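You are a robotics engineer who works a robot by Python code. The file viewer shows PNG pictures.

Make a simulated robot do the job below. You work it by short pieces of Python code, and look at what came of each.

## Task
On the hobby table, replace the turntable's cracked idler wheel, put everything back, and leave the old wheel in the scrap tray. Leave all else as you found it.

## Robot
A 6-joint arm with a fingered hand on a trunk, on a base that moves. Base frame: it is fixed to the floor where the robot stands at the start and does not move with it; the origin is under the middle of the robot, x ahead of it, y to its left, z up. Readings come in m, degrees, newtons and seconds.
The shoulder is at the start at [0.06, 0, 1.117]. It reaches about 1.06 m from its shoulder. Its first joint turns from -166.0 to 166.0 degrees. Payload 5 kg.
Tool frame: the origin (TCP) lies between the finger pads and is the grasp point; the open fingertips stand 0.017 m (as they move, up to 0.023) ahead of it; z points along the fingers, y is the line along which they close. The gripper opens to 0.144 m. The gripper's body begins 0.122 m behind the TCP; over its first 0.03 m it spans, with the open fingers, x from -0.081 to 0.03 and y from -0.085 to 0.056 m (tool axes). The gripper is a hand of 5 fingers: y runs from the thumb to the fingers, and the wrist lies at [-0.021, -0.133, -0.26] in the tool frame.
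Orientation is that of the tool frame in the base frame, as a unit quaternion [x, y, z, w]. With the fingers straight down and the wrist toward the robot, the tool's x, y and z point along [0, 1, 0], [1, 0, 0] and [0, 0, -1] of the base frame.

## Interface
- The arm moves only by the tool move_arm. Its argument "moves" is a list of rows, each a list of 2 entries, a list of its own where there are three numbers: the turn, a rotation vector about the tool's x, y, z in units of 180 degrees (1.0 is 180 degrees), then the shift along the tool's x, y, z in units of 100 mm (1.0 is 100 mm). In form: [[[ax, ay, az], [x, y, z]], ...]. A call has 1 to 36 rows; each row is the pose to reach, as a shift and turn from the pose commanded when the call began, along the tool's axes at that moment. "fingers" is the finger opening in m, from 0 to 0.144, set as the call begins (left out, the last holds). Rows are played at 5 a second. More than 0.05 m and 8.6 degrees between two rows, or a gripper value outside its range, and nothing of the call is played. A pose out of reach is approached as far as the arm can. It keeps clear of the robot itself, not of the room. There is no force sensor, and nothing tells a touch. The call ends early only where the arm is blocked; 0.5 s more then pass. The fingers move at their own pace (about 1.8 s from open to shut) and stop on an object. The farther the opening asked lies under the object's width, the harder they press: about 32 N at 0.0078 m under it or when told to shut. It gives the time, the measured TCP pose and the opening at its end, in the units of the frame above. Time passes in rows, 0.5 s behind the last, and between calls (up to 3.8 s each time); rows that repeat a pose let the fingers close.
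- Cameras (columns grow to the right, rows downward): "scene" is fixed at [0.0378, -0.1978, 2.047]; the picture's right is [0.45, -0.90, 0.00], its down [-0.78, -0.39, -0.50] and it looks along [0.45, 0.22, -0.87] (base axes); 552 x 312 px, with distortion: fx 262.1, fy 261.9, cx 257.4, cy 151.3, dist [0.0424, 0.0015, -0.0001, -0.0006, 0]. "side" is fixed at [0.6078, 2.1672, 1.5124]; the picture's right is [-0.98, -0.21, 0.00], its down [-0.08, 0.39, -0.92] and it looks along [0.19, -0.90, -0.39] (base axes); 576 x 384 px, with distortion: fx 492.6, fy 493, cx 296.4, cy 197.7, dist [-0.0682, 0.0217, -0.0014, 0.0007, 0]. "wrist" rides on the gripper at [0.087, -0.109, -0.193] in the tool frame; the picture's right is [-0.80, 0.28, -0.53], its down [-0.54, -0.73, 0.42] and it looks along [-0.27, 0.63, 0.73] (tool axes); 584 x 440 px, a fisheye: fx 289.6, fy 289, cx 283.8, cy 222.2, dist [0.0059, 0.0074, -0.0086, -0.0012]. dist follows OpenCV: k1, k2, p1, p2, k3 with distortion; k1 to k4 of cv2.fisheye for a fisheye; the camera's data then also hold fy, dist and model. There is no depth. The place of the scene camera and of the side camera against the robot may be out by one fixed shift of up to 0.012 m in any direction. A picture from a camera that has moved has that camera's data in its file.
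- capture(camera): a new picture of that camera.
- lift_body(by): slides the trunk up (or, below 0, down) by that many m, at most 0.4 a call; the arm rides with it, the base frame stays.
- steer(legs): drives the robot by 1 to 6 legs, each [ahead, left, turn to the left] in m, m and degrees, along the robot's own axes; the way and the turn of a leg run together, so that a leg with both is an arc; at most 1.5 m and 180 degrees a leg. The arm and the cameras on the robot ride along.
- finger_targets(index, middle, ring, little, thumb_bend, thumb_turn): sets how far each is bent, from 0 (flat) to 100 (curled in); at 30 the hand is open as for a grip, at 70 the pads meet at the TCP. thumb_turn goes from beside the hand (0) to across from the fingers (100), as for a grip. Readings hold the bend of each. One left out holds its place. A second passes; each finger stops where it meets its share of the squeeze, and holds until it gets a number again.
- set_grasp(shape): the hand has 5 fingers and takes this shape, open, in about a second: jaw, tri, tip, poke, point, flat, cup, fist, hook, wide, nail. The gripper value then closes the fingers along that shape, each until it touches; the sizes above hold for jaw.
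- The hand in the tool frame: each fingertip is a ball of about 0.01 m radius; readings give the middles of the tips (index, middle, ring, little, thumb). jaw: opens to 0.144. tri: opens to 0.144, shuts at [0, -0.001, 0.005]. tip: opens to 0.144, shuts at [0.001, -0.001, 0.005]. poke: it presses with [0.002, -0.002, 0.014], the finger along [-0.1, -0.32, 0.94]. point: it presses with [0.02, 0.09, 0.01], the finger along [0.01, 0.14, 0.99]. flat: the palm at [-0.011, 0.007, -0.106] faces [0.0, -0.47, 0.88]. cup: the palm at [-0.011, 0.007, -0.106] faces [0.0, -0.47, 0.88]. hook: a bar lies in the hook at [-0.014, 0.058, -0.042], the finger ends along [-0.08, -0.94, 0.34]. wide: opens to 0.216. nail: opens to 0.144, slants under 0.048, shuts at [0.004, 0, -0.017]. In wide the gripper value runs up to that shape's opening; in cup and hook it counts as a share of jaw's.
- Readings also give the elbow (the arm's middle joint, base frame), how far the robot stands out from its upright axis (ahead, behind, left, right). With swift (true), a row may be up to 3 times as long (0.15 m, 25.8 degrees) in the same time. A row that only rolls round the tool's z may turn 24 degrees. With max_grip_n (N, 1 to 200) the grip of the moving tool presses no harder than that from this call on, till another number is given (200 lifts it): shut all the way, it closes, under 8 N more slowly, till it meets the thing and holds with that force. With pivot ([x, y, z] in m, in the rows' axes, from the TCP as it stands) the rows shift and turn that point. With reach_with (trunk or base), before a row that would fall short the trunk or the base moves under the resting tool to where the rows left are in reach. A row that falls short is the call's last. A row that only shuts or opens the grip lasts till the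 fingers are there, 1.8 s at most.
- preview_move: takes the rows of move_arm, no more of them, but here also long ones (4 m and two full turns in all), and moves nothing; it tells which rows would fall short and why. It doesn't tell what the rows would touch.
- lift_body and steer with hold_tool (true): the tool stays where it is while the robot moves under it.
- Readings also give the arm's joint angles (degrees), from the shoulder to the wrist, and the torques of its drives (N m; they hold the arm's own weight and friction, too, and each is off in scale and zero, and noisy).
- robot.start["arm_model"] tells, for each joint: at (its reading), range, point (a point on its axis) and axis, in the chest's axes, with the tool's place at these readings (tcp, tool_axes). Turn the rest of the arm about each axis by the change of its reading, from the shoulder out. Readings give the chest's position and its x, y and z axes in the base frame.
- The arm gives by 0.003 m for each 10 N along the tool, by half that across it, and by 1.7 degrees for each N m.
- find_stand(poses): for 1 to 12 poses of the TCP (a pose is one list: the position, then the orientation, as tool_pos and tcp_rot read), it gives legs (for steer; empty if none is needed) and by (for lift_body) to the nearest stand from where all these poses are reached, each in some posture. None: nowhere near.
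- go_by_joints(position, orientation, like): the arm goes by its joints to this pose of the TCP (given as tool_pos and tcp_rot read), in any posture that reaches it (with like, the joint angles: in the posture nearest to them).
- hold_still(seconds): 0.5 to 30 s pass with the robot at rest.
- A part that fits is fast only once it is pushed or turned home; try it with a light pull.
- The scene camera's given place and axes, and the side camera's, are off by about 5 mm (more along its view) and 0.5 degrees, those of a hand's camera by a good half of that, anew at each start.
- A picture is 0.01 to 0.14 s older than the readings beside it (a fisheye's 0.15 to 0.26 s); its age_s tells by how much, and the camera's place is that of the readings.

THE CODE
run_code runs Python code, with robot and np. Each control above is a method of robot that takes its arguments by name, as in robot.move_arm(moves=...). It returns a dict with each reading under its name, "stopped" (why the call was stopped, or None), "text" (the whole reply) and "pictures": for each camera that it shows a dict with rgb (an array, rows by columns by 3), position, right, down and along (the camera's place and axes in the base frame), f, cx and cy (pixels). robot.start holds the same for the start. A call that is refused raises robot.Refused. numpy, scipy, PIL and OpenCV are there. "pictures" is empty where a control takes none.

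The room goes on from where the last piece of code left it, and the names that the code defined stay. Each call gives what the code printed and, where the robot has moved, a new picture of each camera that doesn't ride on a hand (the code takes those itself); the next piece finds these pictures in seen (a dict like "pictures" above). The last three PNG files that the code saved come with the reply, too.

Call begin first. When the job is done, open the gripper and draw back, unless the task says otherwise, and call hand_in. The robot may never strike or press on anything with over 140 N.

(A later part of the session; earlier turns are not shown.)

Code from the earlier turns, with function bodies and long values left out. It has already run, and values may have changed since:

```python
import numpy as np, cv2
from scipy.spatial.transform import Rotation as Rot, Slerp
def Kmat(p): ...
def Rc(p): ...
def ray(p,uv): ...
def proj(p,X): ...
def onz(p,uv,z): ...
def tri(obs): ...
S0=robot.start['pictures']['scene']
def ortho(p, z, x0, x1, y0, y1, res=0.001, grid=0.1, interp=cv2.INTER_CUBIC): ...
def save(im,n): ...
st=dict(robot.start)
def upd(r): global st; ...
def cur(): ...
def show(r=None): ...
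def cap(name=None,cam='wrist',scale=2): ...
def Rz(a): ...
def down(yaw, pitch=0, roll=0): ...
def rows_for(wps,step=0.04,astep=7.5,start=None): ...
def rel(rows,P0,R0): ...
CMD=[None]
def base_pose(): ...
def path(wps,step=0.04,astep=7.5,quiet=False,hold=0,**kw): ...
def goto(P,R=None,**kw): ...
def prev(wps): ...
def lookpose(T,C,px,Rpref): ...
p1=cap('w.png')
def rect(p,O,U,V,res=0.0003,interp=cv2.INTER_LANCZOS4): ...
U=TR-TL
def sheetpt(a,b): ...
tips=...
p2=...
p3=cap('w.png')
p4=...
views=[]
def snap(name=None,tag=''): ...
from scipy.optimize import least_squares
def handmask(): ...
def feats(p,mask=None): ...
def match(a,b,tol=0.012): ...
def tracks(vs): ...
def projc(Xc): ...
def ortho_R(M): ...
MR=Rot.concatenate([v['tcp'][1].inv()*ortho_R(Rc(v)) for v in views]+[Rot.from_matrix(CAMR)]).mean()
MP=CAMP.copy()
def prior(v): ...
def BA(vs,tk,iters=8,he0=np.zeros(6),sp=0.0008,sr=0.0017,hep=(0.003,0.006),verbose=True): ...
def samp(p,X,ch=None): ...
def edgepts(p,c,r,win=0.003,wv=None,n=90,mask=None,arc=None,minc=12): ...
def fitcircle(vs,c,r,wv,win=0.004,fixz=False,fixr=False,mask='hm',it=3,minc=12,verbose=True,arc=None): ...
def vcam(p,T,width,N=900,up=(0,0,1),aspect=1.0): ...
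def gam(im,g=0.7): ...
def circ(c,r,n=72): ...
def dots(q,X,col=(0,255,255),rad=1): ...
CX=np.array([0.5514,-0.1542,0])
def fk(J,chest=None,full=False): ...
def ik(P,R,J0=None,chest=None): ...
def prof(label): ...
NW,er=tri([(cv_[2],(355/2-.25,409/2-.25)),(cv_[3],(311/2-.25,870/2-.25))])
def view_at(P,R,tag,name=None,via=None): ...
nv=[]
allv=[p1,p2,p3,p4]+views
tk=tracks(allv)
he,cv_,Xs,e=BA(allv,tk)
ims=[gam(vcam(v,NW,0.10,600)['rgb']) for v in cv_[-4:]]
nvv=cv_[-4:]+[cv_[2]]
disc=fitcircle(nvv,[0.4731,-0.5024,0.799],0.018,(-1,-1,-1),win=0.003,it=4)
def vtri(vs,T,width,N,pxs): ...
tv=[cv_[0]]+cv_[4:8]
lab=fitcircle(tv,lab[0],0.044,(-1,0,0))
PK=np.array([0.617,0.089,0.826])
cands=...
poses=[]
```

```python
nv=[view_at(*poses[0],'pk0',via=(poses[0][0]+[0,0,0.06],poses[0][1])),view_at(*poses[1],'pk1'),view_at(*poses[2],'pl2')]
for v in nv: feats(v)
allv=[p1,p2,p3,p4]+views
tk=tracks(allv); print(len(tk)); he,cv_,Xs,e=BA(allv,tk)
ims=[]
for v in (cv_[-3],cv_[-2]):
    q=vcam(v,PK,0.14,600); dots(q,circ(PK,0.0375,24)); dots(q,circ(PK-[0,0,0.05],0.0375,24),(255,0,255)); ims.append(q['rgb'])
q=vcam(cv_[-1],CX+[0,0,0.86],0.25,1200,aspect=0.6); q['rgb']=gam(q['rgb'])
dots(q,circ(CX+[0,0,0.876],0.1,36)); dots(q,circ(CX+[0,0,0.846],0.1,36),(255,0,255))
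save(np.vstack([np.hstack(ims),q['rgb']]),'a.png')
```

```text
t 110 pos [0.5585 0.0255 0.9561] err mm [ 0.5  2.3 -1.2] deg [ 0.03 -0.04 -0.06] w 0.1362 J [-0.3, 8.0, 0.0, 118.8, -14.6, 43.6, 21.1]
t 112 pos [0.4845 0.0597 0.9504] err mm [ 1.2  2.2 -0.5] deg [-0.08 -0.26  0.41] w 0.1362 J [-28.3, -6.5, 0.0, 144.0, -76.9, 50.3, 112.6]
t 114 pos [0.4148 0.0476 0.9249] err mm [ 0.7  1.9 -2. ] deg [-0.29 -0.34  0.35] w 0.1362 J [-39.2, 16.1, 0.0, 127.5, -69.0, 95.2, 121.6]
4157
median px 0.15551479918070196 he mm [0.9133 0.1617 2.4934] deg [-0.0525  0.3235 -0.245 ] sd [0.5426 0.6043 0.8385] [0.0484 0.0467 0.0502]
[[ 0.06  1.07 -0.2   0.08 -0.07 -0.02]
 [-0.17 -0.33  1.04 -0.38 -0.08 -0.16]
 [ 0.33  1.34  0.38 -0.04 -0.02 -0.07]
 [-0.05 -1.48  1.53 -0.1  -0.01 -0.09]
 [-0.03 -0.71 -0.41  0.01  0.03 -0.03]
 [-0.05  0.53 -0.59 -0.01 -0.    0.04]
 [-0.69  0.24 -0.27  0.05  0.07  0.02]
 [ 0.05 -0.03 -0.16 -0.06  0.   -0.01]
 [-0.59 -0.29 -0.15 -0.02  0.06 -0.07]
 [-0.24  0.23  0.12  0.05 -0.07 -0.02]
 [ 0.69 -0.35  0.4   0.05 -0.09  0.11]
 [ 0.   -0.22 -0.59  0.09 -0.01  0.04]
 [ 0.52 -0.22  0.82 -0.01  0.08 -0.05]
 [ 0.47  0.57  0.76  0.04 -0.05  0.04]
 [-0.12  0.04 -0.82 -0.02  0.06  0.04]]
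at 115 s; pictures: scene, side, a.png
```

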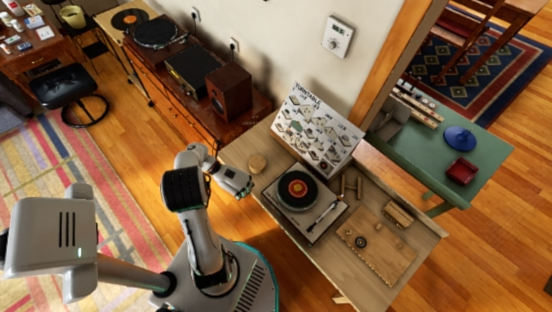

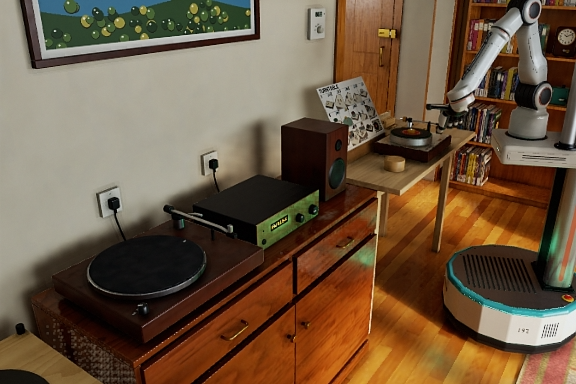

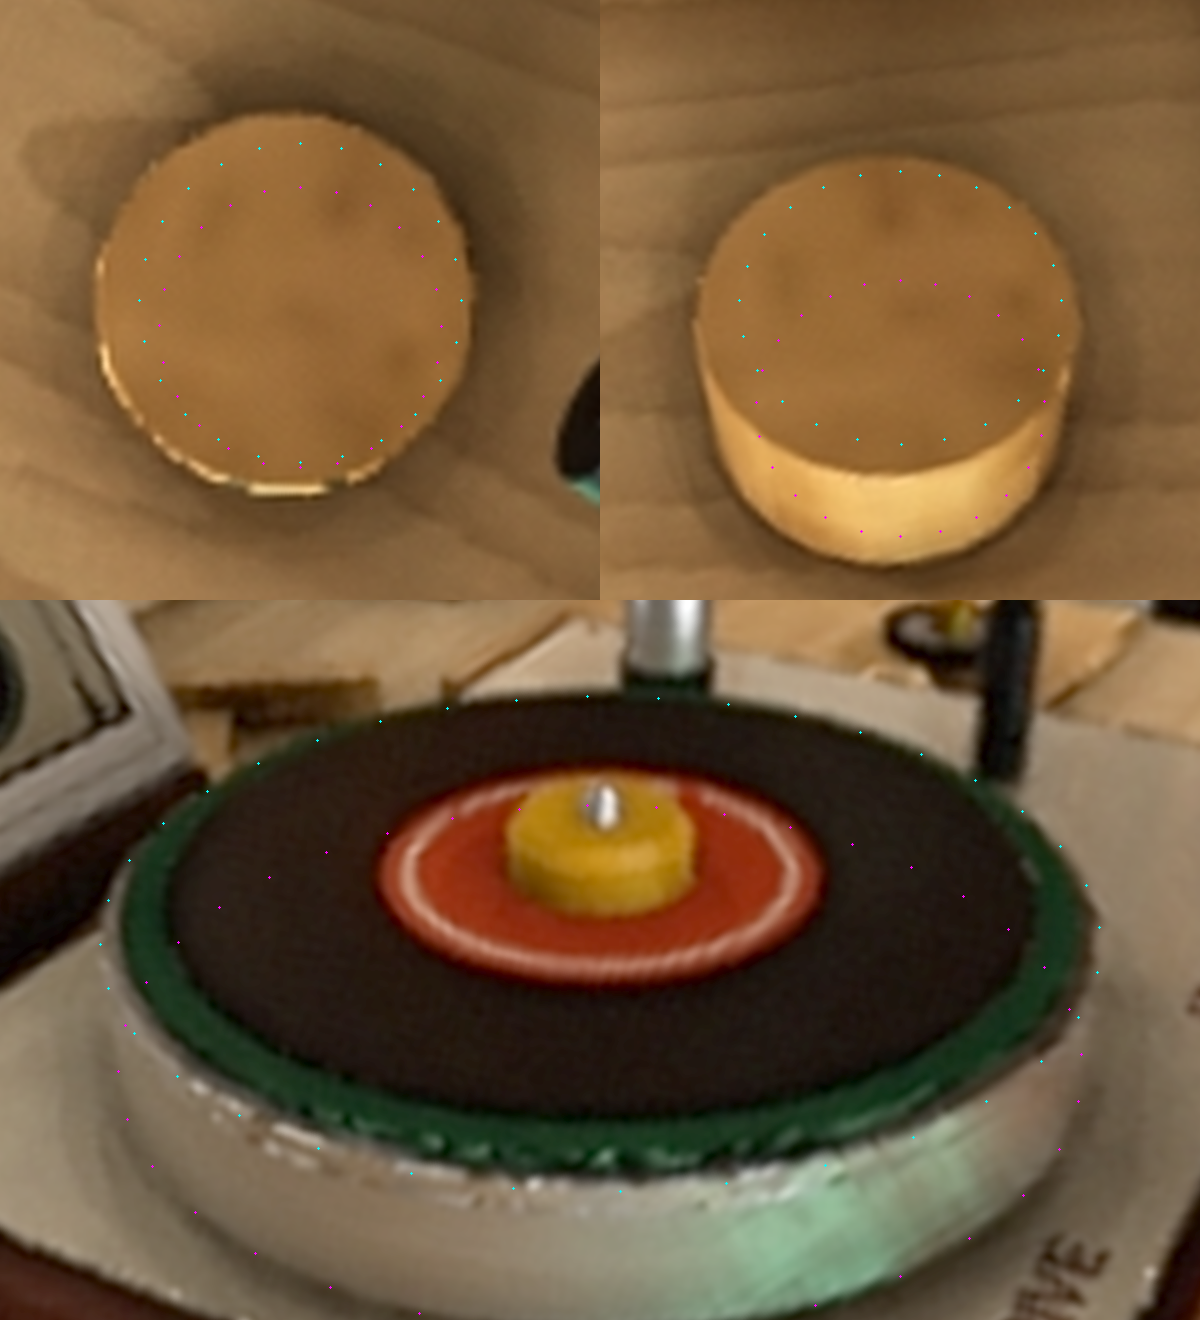

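```python
pkv=[cv_[-3],cv_[5],cv_[4]]
# top circle from hand-picked edge points in two views
qa=vcam(cv_[-3],PK,0.14,600);qb=vcam(cv_[-2],PK,0.14,600)
ea=[(97,300),(283,112),(472,300),(285,485),(150,172),(418,168),(418,432),(152,432)]
eb=[(97,320),(288,156),(482,320),(290,474),(150,210),(425,205),(430,428),(150,428)]
def res(x): return np.r_[np.linalg.norm(onz(qa,ea,x[2])[:,:2]-x[:2],axis=1)-x[3],np.linalg.norm(onz(qb,eb,x[2])[:,:2]-x[:2],axis=1)-x[3]]
s=least_squares(res,[0.617,0.09,0.82,0.045],x_scale=0.001); print(s.x,s.fun*1000); PK=s.x[:3]; PKr=s.x[3]
print('puck bottom z',[ (z,np.linalg.norm(onz(qb,(290,565),z)[:2]-PK[:2])) for z in (0.77,0.775,0.78)])
tv=[cv_[0]]+cv_[4:8]+[cv_[-1]]
lab=fitcircle(tv,lab[0],0.044,(-1,0,0)); CX=np.r_[lab[0][:2],0]
nvv=cv_[8:12]+[cv_[2]]
disc=fitcircle(nvv,disc[0],0.0184,(-1,-1,-1),win=0.003,it=3)
for nm,obs in dict(scrFL=[(5,(161,476)),(6,(123,453)),(7,(301,597)),(0,(275,841))],scrBL=[(5,(345,195)),(6,(290,172)),(7,(170,256)),(0,(354,498)),(1,(356,683))],scrBR=[(2,(121,364)),(3,(102,734)),(1,(720,739))]).items():
    print(nm,tri([(cv_[i],np.array(u)/2-.25) for i,u in obs])[0])
ua=np.array([-0.356,-0.9345,0]);va=np.array([0.9345,-0.356,0])
for nm,X in dict(puck=PK,sheetBR=np.array([0.6778,-0.2706,0.8412]),sheetBL=np.array([0.6778,-0.2706,0.8412])-U,pivot=np.array([0.558,-0.3337,0.9]),head=np.array([0.3787,-0.2686,0.9]),FL=np.array([0.4793,-0.0175,0.84]),BRs=np.array([0.5864,-0.3851,0.84]),corner=np.array([0.5748,0.3272,0.77])).items(): print(nm,(X-CX)@ua,(X-CX)@va,X[2])
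save(ortho(cv_[-3],0.775,0.4,1.0,-0.25,0.45,0.0007),'a.png')
```

```text
[0.6176 0.092  0.8246 0.0441] [ 0.3817  0.6167 -0.7931 -0.6322  0.1955 -0.2012 -0.5136  0.0891  0.2697 -0.1456  1.2984 -0.9483 -0.741   0.1481  0.996  -0.0203]
puck bottom z [(0.77, np.float64(0.041816619778041506)), (0.775, np.float64(0.043895904724544375)), (0.78, np.float64(0.045975191735550765))]
c [ 0.5513 -0.154   0.8821] r 0.0441 n [90, 90, 90, 90, 90, 90] mad mm 0.13
c [ 0.4724 -0.5028  0.7995] r 0.0184 n [90, 90, 90, 90, 90] mad mm 0.21
scrFL [ 0.4791 -0.0169  0.84  ]
scrBL [ 0.6953 -0.1001  0.8396]
scrBR [ 0.5862 -0.3854  0.8403]
puck -0.253556490420893 -0.025602553018753374 0.8246007938924804
sheetBR 0.06392093202868136 0.15971021481620623 0.8412
sheetBL -0.3508146179713187 0.1733628148162063 0.8398999999999999
pivot 0.1655366820286813 0.0702207148162063 0.9
head 0.16853153202868135 -0.12051073518379377 0.9
FL -0.10193501797131865 -0.11589163518379372 0.84
BRs 0.2034595820286813 0.11505891481620628 0.84
corner -0.4580551679713187 -0.14936008518379376 0.77
at 115 s; pictures: a.png
```

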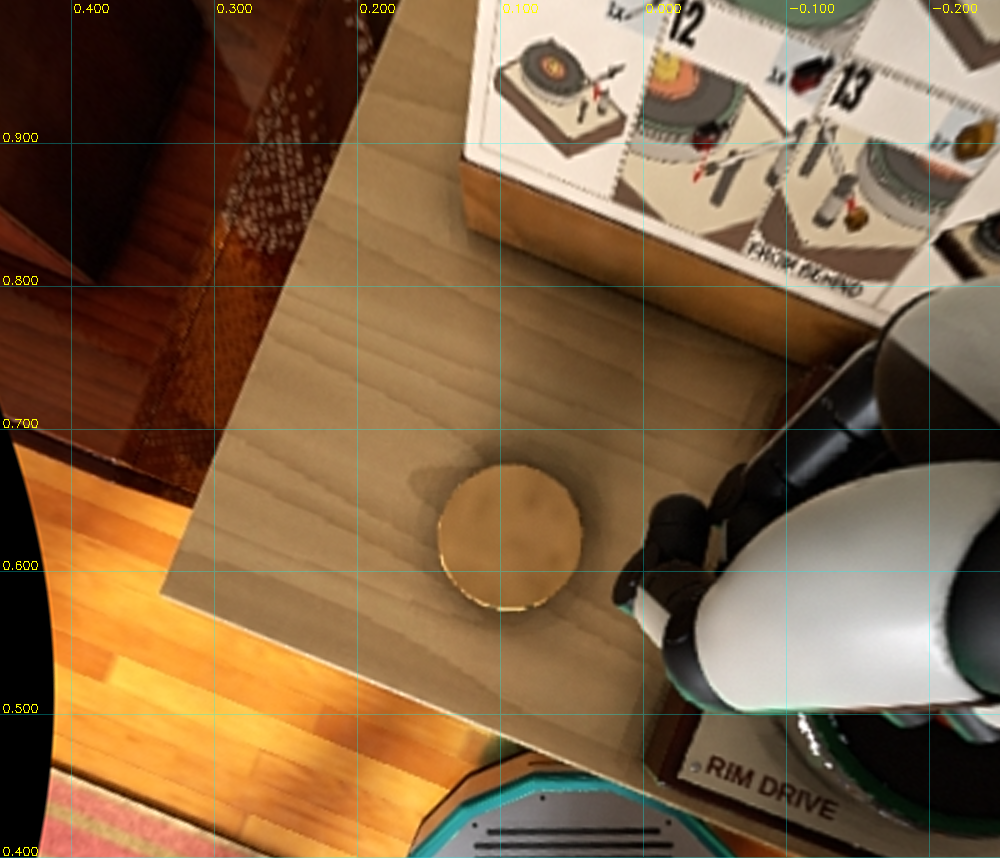

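```python
def ft(**kw):
    r=upd(robot.finger_targets(**kw)); return r
def tipsrep(tag=''): print(tag,'w',st['width'],st['bend'],np.array(st['fingertips']).round(4).tolist())
path([(np.array([0.44,0.0,1.02]),down(-60,0)),(np.array([0.53,-0.14,1.02]),down(-21,-4))])
upd(robot.set_grasp(shape='wide')); goto(base_pose()[0],fingers=0.216,hold=8,quiet=True); tipsrep('wide')
ft(thumb_bend=0,thumb_turn=100); tipsrep('t0'); upd(robot.hold_still(seconds=1)); tipsrep('t0')
a=cap('w.png')
ft(index=16,middle=18,ring=16); tipsrep('f16'); upd(robot.hold_still(seconds=1)); tipsrep('f16')
ft(index=22,middle=22,ring=22,thumb_bend=10); tipsrep('f22'); upd(robot.hold_still(seconds=1)); tipsrep('f22')
```

```text
t 118 pos [ 0.5319 -0.1392  1.0198] err mm [ 1.9  0.8 -0.2] deg [ 0.14 -0.16  0.22] w 0.1362 J [16.9, -8.8, 0.0, 130.1, -12.9, 28.9, 0.8]
wide w 0.2157 [14.0, 15.0, 12.0, 0.0, 0.0, 100.0] [[0.0086, 0.117, -0.0248], [-0.0161, 0.1183, -0.0242], [-0.039, 0.1189, -0.0288], [-0.0648, 0.111, -0.0556], [0.0002, -0.1209, -0.0233]]
t0 w 0.2109 [14.0, 15.0, 12.0, 0.0, 8.0, 95.0] [[0.0086, 0.117, -0.0248], [-0.0161, 0.1183, -0.0242], [-0.039, 0.1189, -0.0288], [-0.0648, 0.111, -0.0556], [0.0027, -0.1079, -0.008]]
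t0 w 0.2095 [14.0, 15.0, 12.0, 0.0, 9.0, 95.0] [[0.0086, 0.117, -0.0248], [-0.0161, 0.1183, -0.0242], [-0.039, 0.1189, -0.0288], [-0.0648, 0.111, -0.0556], [0.0035, -0.1065, -0.0075]]
f16 w 0.1919 [23.0, 23.0, 19.0, 0.0, 8.0, 95.0] [[0.0115, 0.0985, -0.0057], [-0.0165, 0.1003, -0.0011], [-0.0426, 0.1061, -0.0093], [-0.0648, 0.111, -0.0556], [0.0033, -0.1063, -0.008]]
f16 w 0.2016 [17.0, 18.0, 16.0, 0.0, 8.0, 95.0] [[0.012, 0.1086, -0.0101], [-0.0164, 0.1125, -0.0005], [-0.0423, 0.1111, -0.0125], [-0.0652, 0.1121, -0.0547], [0.0033, -0.1063, -0.008]]
f22 w 0.1887 [22.0, 22.0, 22.0, 0.0, 10.0, 97.0] [[0.0114, 0.0973, -0.003], [-0.0157, 0.1018, 0.0025], [-0.0414, 0.1008, -0.006], [-0.0651, 0.1123, -0.0561], [0.0007, -0.105, -0.0066]]
f22 w 0.1887 [22.0, 22.0, 22.0, 0.0, 10.0, 97.0] [[0.0114, 0.0973, -0.003], [-0.0157, 0.1018, 0.0025], [-0.0414, 0.1008, -0.006], [-0.0651, 0.1123, -0.0561], [0.0007, -0.105, -0.0066]]
at 127 s; pictures: scene, side, w.png
```

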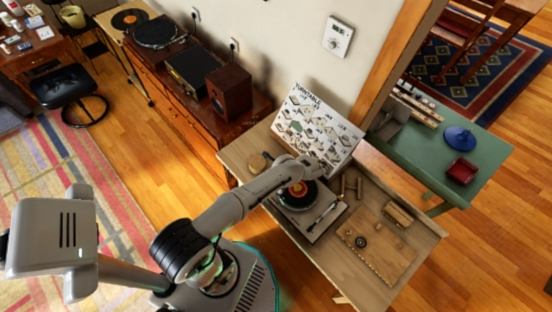

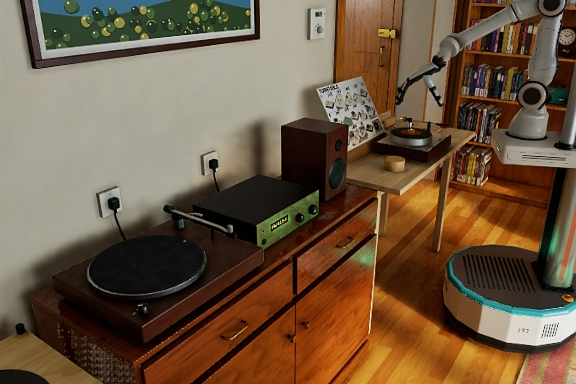

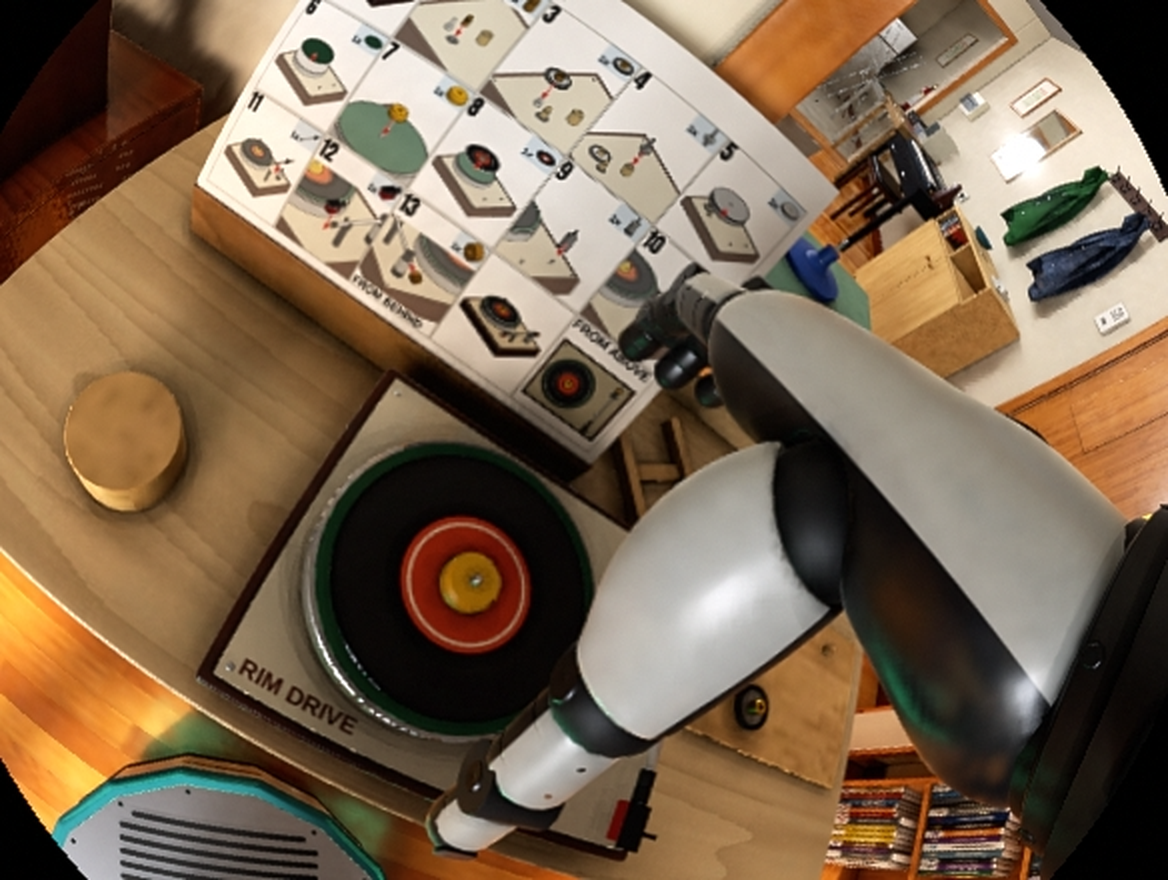

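```python
upd(robot.set_grasp(shape='wide')); goto(base_pose()[0],fingers=0.216,hold=10,quiet=True); tipsrep('wide')
ft(thumb_bend=0); tipsrep('t0'); upd(robot.hold_still(seconds=1)); tipsrep('t0')
ft(thumb_bend=0); upd(robot.hold_still(seconds=1)); tipsrep('t0 again')
ft(thumb_bend=0,thumb_turn=85); upd(robot.hold_still(seconds=1)); tipsrep('turn85')
ft(thumb_bend=0,thumb_turn=70); upd(robot.hold_still(seconds=1)); tipsrep('turn70')
ft(thumb_bend=0,thumb_turn=100); upd(robot.hold_still(seconds=1)); tipsrep('turn100')
```

```text
wide w 0.2161 [14.0, 15.0, 12.0, 0.0, 0.0, 100.0] [[0.0087, 0.1181, -0.0242], [-0.0159, 0.1179, -0.0235], [-0.0389, 0.1188, -0.0285], [-0.0671, 0.1135, -0.0565], [-0.0005, -0.1202, -0.0246]]
t0 w 0.2132 [14.0, 15.0, 12.0, 0.0, 0.0, 100.0] [[0.0087, 0.1181, -0.0242], [-0.0159, 0.1179, -0.0235], [-0.0389, 0.1188, -0.0285], [-0.0671, 0.1135, -0.0565], [-0.0268, -0.1081, -0.0137]]
t0 w 0.2122 [14.0, 15.0, 12.0, 0.0, 1.0, 100.0] [[0.0087, 0.1181, -0.0242], [-0.0159, 0.1179, -0.0235], [-0.0389, 0.1188, -0.0285], [-0.0671, 0.1135, -0.0565], [-0.0272, -0.1059, -0.0123]]
t0 again w 0.2122 [14.0, 15.0, 12.0, 0.0, 1.0, 100.0] [[0.0087, 0.1181, -0.0242], [-0.0159, 0.1179, -0.0235], [-0.0389, 0.1188, -0.0285], [-0.0671, 0.1135, -0.0565], [-0.0272, -0.1059, -0.0123]]
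turn85 w 0.2168 [14.0, 15.0, 12.0, 0.0, 2.0, 80.0] [[0.0087, 0.1181, -0.0242], [-0.0159, 0.1179, -0.0235], [-0.0389, 0.1188, -0.0285], [-0.0671, 0.1135, -0.0565], [0.0354, -0.1112, -0.0137]]
turn70 w 0.2207 [14.0, 15.0, 12.0, 0.0, 7.0, 71.0] [[0.0087, 0.1181, -0.0242], [-0.0159, 0.1179, -0.0235], [-0.0389, 0.1188, -0.0285], [-0.0671, 0.1135, -0.0565], [0.0643, -0.1122, -0.024]]
turn100 w 0.2146 [14.0, 15.0, 12.0, 0.0, 3.0, 96.0] [[0.0087, 0.1181, -0.0242], [-0.0159, 0.1179, -0.0235], [-0.0389, 0.1188, -0.0285], [-0.0671, 0.1135, -0.0565], [0.0016, -0.1126, -0.0106]]
at 141 s; pictures: scene, side
```

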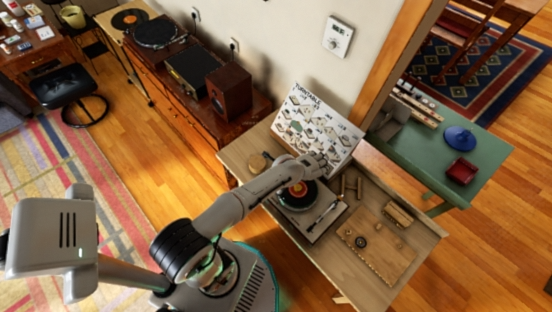

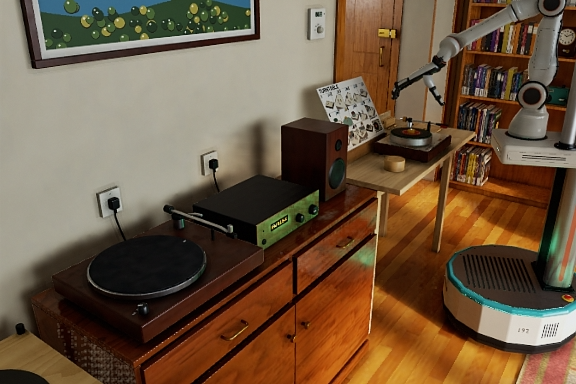

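```python
def build_map():
    global MAPX,MAPD,MAPI,HEP,HER
    D=[];I=[];k0=0
    for k,(X,t) in enumerate(tk):
        ee=e[k0:k0+len(t)];k0+=len(t); X=Xs[k]
        if ee.max()>0.8: continue
        if np.hypot(*(X[:2]-CX[:2]))<0.105 and X[2]>0.843: continue
        if np.linalg.norm(X-[0.4725,-0.5027,0.8])<0.03: continue
        rs=np.array([X-cv_[a]['position'] for a,_ in t]); rs/=np.linalg.norm(rs,axis=1)[:,None]
        if np.degrees(np.arccos(np.clip((rs@rs.T).min(),-1,1)))<8: continue
        for a,i in t: D.append(allv[a]['des'][i]);I.append(k)
    MAPD=np.array(D);MAPI=np.array(I);MAPX=Xs.copy()
    HEP=MP+MR.apply(he[:3]);HER=MR*Rot.from_rotvec(he[3:])
build_map(); print(len(MAPD))
def setpose(v,Pc,Rc_):
    q=dict(v); q['position']=Pc; q['right'],q['down'],q['along']=Rc_.as_matrix().T
    Rt=Rc_*HER.inv(); q['T']=(Pc-Rt.apply(HEP),Rt); return q
def nominal(v):
    Pp,Rr=prior(v); return setpose(v,Pp+Rr.apply(he[:3]),Rr*Rot.from_rotvec(he[3:]))
def localize(v,verbose=True,mask=None,rad=5):
    q=nominal(v); feats(v,np.where(np.hypot(*(np.mgrid[:440,:584]-np.array([222.2,283.8])[:,None,None]))<305,255,0).astype(np.uint8) if mask is None else mask)
    uvp=proj(q,MAPX[MAPI]); D=np.sqrt(np.maximum(2-2*v['des']@MAPD.T,0))
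    near=np.linalg.norm(v['uv'][:,None]-uvp[None],axis=2)<rad
    D=np.where(near,D,9); j=D.argmin(1); ok=D[np.arange(len(j)),j]<0.42
    X=MAPX[MAPI[j[ok]]];uv=v['uv'][ok]; P0=q['position'];R0=ortho_R(Rc(q))
    def rp(x): return projc((R0*Rot.from_rotvec(x[3:])).inv().apply(X-P0-x[:3]))-uv
    x=np.zeros(6)
    for sc in (2,0.8,0.4,0.4):
        w=1/np.sqrt(1+(np.linalg.norm(rp(x),axis=1)/sc)**2)
        x=least_squares(lambda x:np.r_[(rp(x)*w[:,None]).ravel()/0.5,x[:3]/0.0007,x[3:]/0.0015],x,x_scale=0.001).x
    q=setpose(v,P0+x[:3],R0*Rot.from_rotvec(x[3:])); er=np.linalg.norm(rp(x),axis=1)
    if verbose: print('loc n',len(er),'inl',(er<0.7).sum(),'med %.2f'%np.median(er),'shift mm',(x[:3]*1000).round(1),'tcp',q['T'][0],'vs cmd mm',((q['T'][0]-base_pose()[0])*1000).round(1),'deg',np.degrees((q['T'][1]*base_pose()[1].inv()).as_rotvec()).round(2))
    return q
def look(name=None,wait=0.6,**kw):
    if wait: upd(robot.hold_still(seconds=wait))
    v=cap(name); v['tcp']=cur(); v['tips']=np.array(st['fingertips']); return localize(v,**kw)
def rebase(q):
    # take the localised pose as the commanded one
    CMD[0]=q['T']
Rg=down(-21,-3.3); G=np.array([-0.008,0.0035,-0.0172])
Pg=CX+[0,0,0.8645]-Rg.apply(G); print(Pg,ik(Pg,Rg),ik(Pg+PK-CX-[0,0,0.84],Rg))
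goto(Pg+[0,0,0.06],Rg,hold=2); q=look('w.png'); rebase(q)
goto(Pg+[0,0,0.028],Rg,step=0.01,hold=2); q=look('w.png')
tw=q['T'][0]+q['T'][1].apply(q['tips']); print(np.c_[np.linalg.norm(tw[:,:2]-CX[:2],axis=1),tw[:,2]])
```

```text
6117
[ 0.55   -0.1449  0.8475] (array([ 18.1486,  16.994 ,   0.    , 130.9807,  44.6289,  -2.6942, -40.9081]), np.float64(2.0520158929877705e-10), np.float64(0.0052738141887601325)) (array([-15.8104,  26.1827,   0.    , 119.3203, -78.5406,  23.6687,  97.3609]), np.float64(7.249529366424267e-15), np.float64(0.04312946549001692))
t 143 pos [ 0.552  -0.1416  0.9078] err mm [2.  3.3 0.3] deg [0.41 0.09 0.44] w 0.2146 J [16.8, 6.2, 0.0, 132.9, -19.6, 8.1, 18.5]
loc n 691 inl 523 med 0.37 shift mm [-0.6 -0.5 -0.9] tcp [ 0.5516 -0.1418  0.908 ] vs cmd mm [1.6 3.1 0.4] deg [0.44 0.01 0.47]
t 146 pos [ 0.5496 -0.146   0.8748] err mm [-0.4 -1.1 -0.7] deg [ 0.32  0.6  -0.03] w 0.2146 J [17.1, 10.8, 0.0, 133.2, -50.4, 3.8, 51.5]
loc n 564 inl 396 med 0.42 shift mm [-0.2  0.4 -1.4] tcp [ 0.5503 -0.1455  0.8744] vs cmd mm [ 0.3 -0.6 -1.1] deg [ 0.31  0.56 -0.04]
[[0.1166 0.8905]
 [0.1155 0.8898]
 [0.1206 0.8947]
 [0.1279 0.9229]
 [0.116  0.8927]]
at 147 s; pictures: scene, side, w.png
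```

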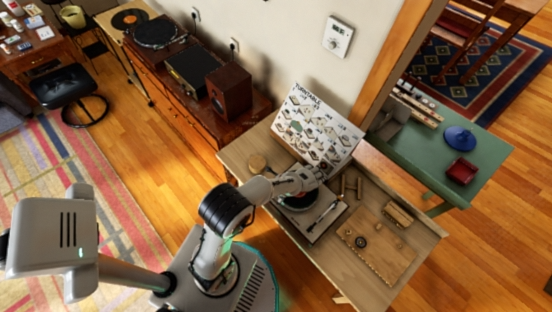

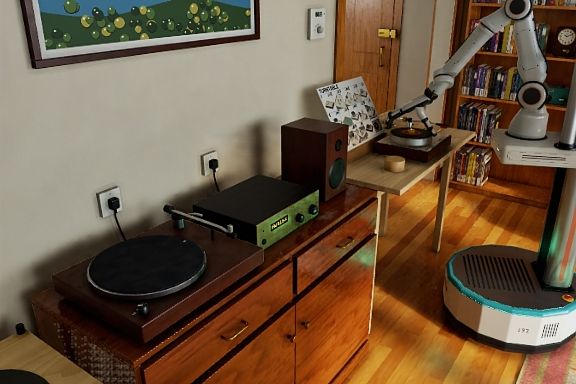

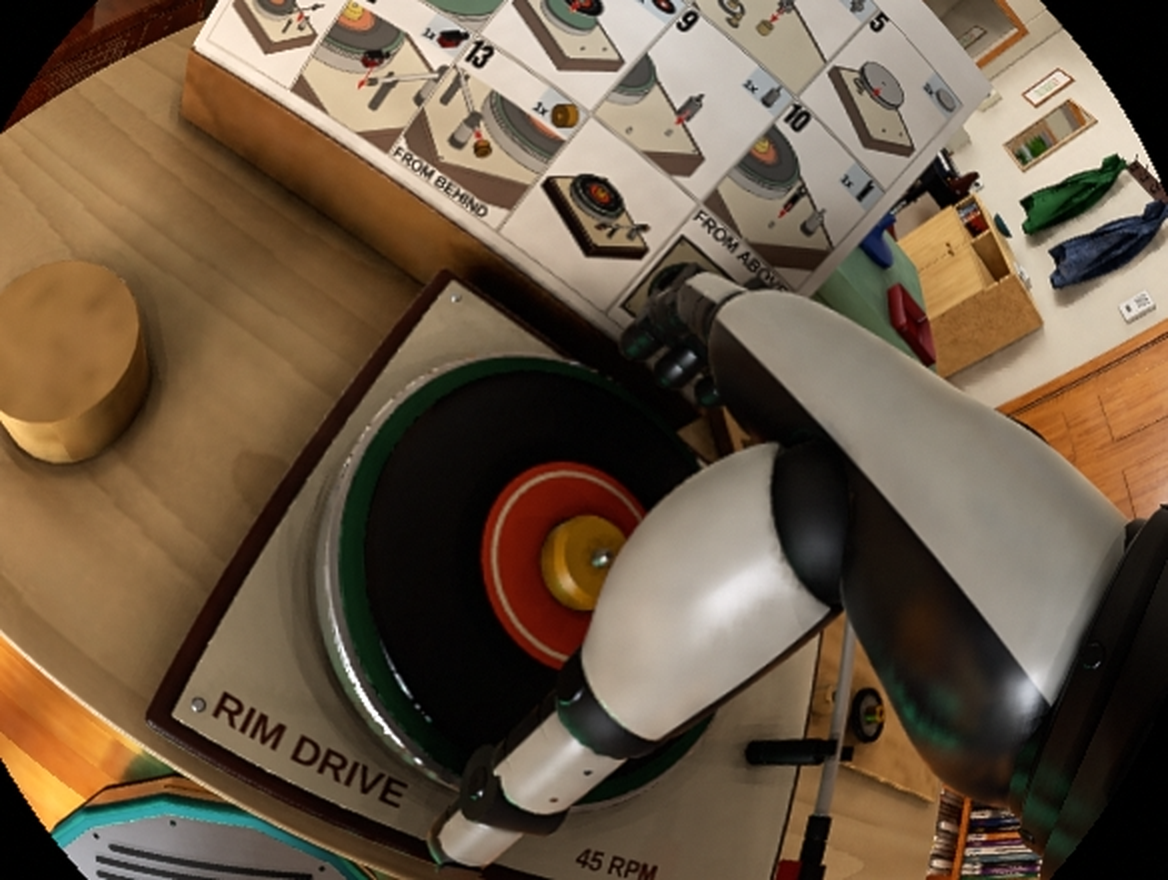

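```python
cp=np.array(st['chest position']);ca=np.array(st['chest axes']).T
for dz in (-0.1,-0.15,-0.2,-0.25,-0.3):
    print(dz)
    for nm,P_,R_ in [('platter',Pg,Rg),('platter up',Pg+[0,0,0.08],Rg),('puck',Pg+np.r_[(PK-CX)[:2],-0.04],Rg),('idler',np.array([0.52,-0.09,0.86]),down(-21)),('new',np.array([0.4725,-0.5027,0.80]),down(-30)),('new up',np.array([0.4725,-0.5027,0.98]),down(-30))]:
        J,e_,s=ik(P_,R_,[10,10,0,125,-10,40,0],(cp+[0,0,dz],ca)); print('  ',nm,J.round(0),round(e_,4),round(s,3))
```

```text
-0.1
   platter [ 18.   4.   0. 129. -11.  16.   5.] 0.0 0.032
   platter up [ 18.  -3.   0. 124. -11.  30.  -2.] 0.0 0.057
   puck [-16.  17.   0. 119. -59.  29.  74.] 0.0 0.057
   idler [ 11.  -5.   0. 138. -35.  14.  35.] 0.0 0.027
   new [ 58.  29.   0. 103.  44.  25. -77.] 0.0 0.048
   new up [ 58.  16.   0.  94.  14.  46. -56.] 0.0 0.09
-0.15
   platter [ 18.  -1.   0. 126. -11.  24.   0.] 0.0 0.048
   platter up [ 18.  -7.   0. 120. -13.  38.  -5.] 0.0 0.071
   puck [-16.  12.   0. 117. -51.  34.  61.] 0.0 0.068
   idler [ 11. -11.   0. 135. -25.  23.  20.] 0.0 0.042
   new [ 58.  24.   0. 102.  33.  30. -68.] 0.0 0.059
   new up [ 58.  15.   0.  89.   9.  53. -54.] 0.0 0.099
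-0.2
   platter [ 18.  -5.   0. 122. -12.  33.  -3.] 0.0 0.063
   platter up [ 18.  -9.   0. 115. -15.  47.  -8.] 0.0 0.084
   puck [-16.   8.   0. 114. -46.  41.  52.] 0.0 0.08
   idler [ 11. -15.   0. 131. -22.  32.  12.] 0.0 0.056
   new [ 58.  21.   0.  99.  24.  35. -62.] 0.0 0.071
   new up [ 58.  14.   0.  83.   5.  60. -52.] 0.0 0.099
-0.25
   platter [ 18.  -7.   0. 118. -14.  42.  -6.] 0.0 0.076
   platter up [ 18. -10.   0. 109. -17.  55. -11.] 0.0 0.096
   puck [-16.   5.   0. 111. -43.  48.  44.] 0.0 0.092
   idler [ 11. -17.   0. 126. -22.  41.   7.] 0.0 0.068
   new [ 58.  18.   0.  96.  18.  42. -57.] 0.0 0.083
   new up [ 58.  14.   0.  75.   1.  68. -52.] 0.0 0.093
-0.3
   platter [ 18.  -9.   0. 112. -16.  50.  -9.] 0.0 0.089
   platter up [ 18. -10.   0. 102. -19.  64. -14.] 0.0 0.106
   puck [-16.   2.   0. 106. -42.  55.  37.] 0.0 0.102
   idler [ 11. -19.   0. 120. -22.  49.   2.] 0.0 0.079
   new [ 58.  16.   0.  92.  12.  49. -55.] 0.0 0.094
   new up [ 58.  16.   0.  66.  -4.  77. -52.] 0.0 0.083
at 147 s; pictures: none, as the robot has not moved
```

```python
print('platform corner',onz(S0,(190,224),0.92))
goto(Pg+[0,0,0.14],Rg,step=0.02)
r=upd(robot.lift_body(by=-0.22,hold_tool=True)); print(r['text'])
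CMD[0]=None
q=look(); rebase(q); tipsrep()
```

```text
platform corner [0.1706 0.1887 0.92  ]
t 148 pos [ 0.5503 -0.1458  0.9866] err mm [ 0.3 -0.9 -0.9] deg [-0.46 -0.08 -0.11] w 0.2146 J [16.6, -3.1, 0.0, 129.8, -15.4, 21.9, 7.2]
time_s: 152.1
tool_pos: [0.5507, -0.1455, 0.9871]
tcp_rot: [0.824, 0.565, -0.018, -0.02]
width: 0.2146
shape: fingers
bend: [13.0, 15.0, 12.0, 0.0, 3.0, 96.0]
fingertips: [[0.0087, 0.1181, -0.0242], [-0.0159, 0.1179, -0.0235], [-0.0389, 0.1188, -0.0285], [-0.0671, 0.1135, -0.0565], [0.0016, -0.1126, -0.0106]]
joint angles: [16.5, -12.7, 0.0, 107.0, -20.3, 59.8, -10.0]
joint torques: [-0.13, -9.71, -0.56, -19.06, -0.28, -2.73, -0.06]
elbow: [0.0235, 0.0129, 1.2545]
trunk travel left (down, up): [-0.306, 0.284]
robot x, y, heading: [0.0031, 0.0023, -0.2]
stands out: [0.681, 0.319, 0.319, 0.322]
chest position: [0.0111, -0.0105, 0.8994]
chest axes: [[0.9999, 0.0001, -0.0121], [0.0, 0.9999, 0.0117], [0.0121, -0.0117, 0.9999]]
loc n 810 inl 643 med 0.31 shift mm [-0.3 -0.2 -0.7] tcp [ 0.5502 -0.1455  0.9865] vs cmd mm [-0.5  0.1  0. ] deg [-0.02 -0.03 -0.02]
 w 0.2146 [13.0, 15.0, 12.0, 0.0, 3.0, 96.0] [[0.0087, 0.1181, -0.0242], [-0.0159, 0.1179, -0.0235], [-0.0389, 0.1188, -0.0285], [-0.0671, 0.1135, -0.0565], [0.0016, -0.1126, -0.0106]]
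at 153 s; pictures: scene, side
```

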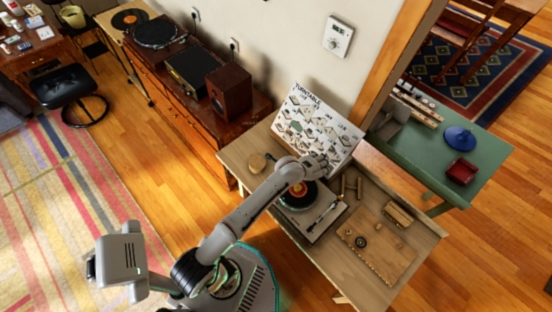

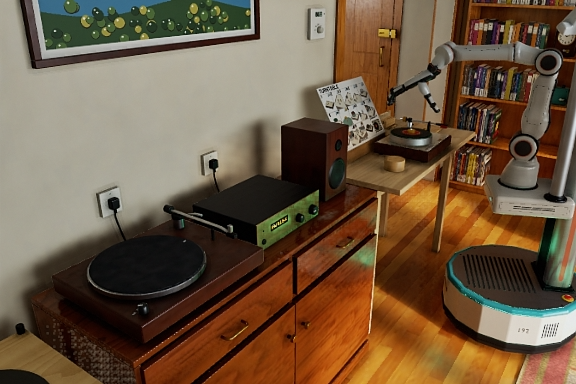

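```python
def tiprad(q,c=None):
    c=CX if c is None else c
    tw=q['T'][0]+q['T'][1].apply(q['tips']); print('rad',np.linalg.norm(tw[:,:2]-c[:2],axis=1).round(4),'z',tw[:,2].round(4)); return tw
goto(Pg+[0,0,0.03],Rg,step=0.02,hold=1); q=look(); tiprad(q); rebase(q)
goto(Pg,Rg,step=0.004,hold=1); qg0=look('w.png'); tiprad(qg0); tipsrep(); print(st['joint torques'])
```

```text
t 155 pos [ 0.5507 -0.1452  0.878 ] err mm [ 0.7 -0.3  0.5] deg [-0.15 -0.14 -0.28] w 0.2146 J [16.8, -10.3, 0.0, 120.1, -15.4, 41.4, -3.5]
loc n 623 inl 440 med 0.41 shift mm [ 0.1 -0.1 -0.5] tcp [ 0.5512 -0.1445  0.878 ] vs cmd mm [1.2 0.4 0.5] deg [ 0.02 -0.24 -0.17]
rad [0.117  0.1157 0.1205 0.1271 0.1159] z [0.8959 0.8951 0.9    0.9282 0.8947]
t 158 pos [ 0.5473 -0.1455  0.8477] err mm [-2.7 -0.6  0.2] deg [-0.09  0.59 -0.12] w 0.2142 J [17.0, -8.7, 0.0, 122.8, -14.8, 37.1, -2.1]
loc n 487 inl 318 med 0.49 shift mm [-0.1 -0.8 -0.5] tcp [ 0.5481 -0.1458  0.8481] vs cmd mm [-1.9 -0.9  0.6] deg [-0.1   0.44 -0.1 ]
rad [0.1145 0.1136 0.1189 0.1263 0.1175] z [0.8646 0.864  0.8691 0.8975 0.8657]
 w 0.2144 [13.0, 15.0, 12.0, 0.0, 10.0, 96.0] [[0.0087, 0.1181, -0.0242], [-0.0159, 0.1179, -0.0235], [-0.0389, 0.1188, -0.0285], [-0.0671, 0.1135, -0.0565], [0.0119, -0.111, -0.0106]]
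[0.19, -9.75, -0.58, -18.18, -0.04, -2.87, -0.01]
at 159 s; pictures: scene, side, w.png
```

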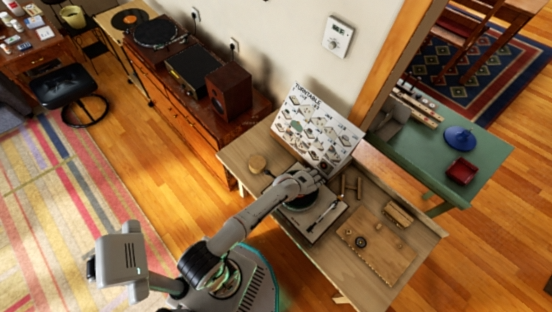

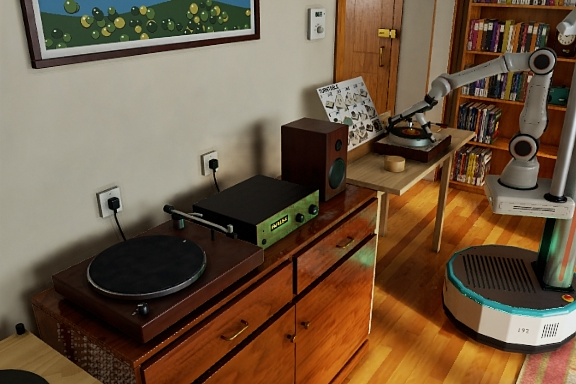

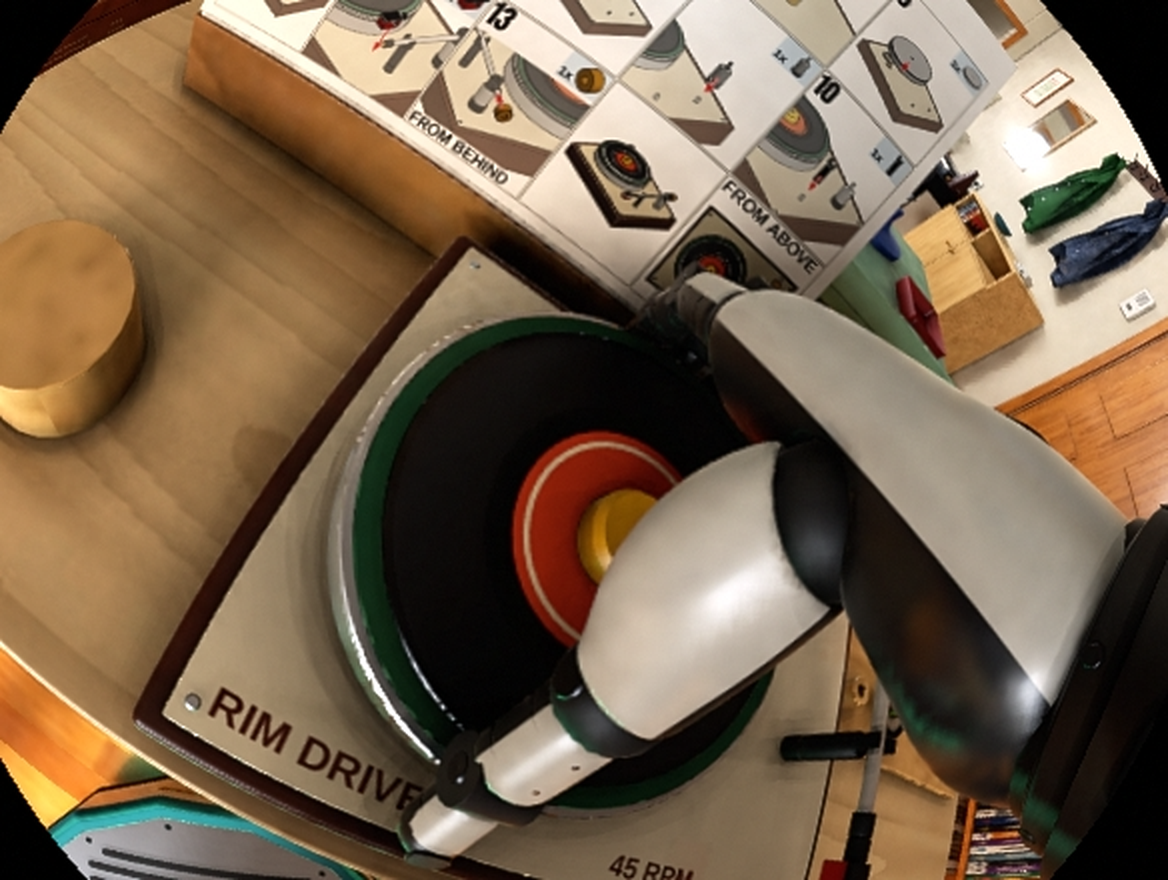

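```python
ft(index=35,middle=35,ring=35,thumb_bend=35,thumb_turn=100); tipsrep('close'); upd(robot.hold_still(seconds=1.5)); tipsrep('close')
qg1=look('w.png'); tiprad(qg1); print(st['joint torques'])
q=vcam(cap(cam='side'),CX+[0,0,0.9],0.4,900,aspect=0.7); save(gam(q['rgb'],0.6),'a.png')
```

```text
close w 0.2094 [13.0, 18.0, 18.0, 0.0, 11.0, 100.0] [[0.0105, 0.1189, -0.0175], [-0.0168, 0.1141, -0.0096], [-0.0417, 0.1071, -0.0142], [-0.0671, 0.1135, -0.0565], [0.004, -0.1072, -0.0082]]
close w 0.2094 [13.0, 18.0, 18.0, 0.0, 11.0, 100.0] [[0.0105, 0.1189, -0.0175], [-0.0168, 0.1141, -0.0096], [-0.0417, 0.1071, -0.0142], [-0.0671, 0.1135, -0.0565], [0.0025, -0.1061, -0.0073]]
loc n 493 inl 333 med 0.43 shift mm [-0.3  0.  -0.3] tcp [ 0.5492 -0.1447  0.8543] vs cmd mm [-0.8  0.3  6.8] deg [-0.23  0.34 -0.11]
rad [0.1159 0.1095 0.1078 0.126  0.1113] z [0.8644 0.8569 0.8621 0.9041 0.8681]
[3.26, -5.47, -0.84, -12.27, -1.87, -2.67, -0.39]
at 163 s; pictures: scene, side, w.png, a.png
```

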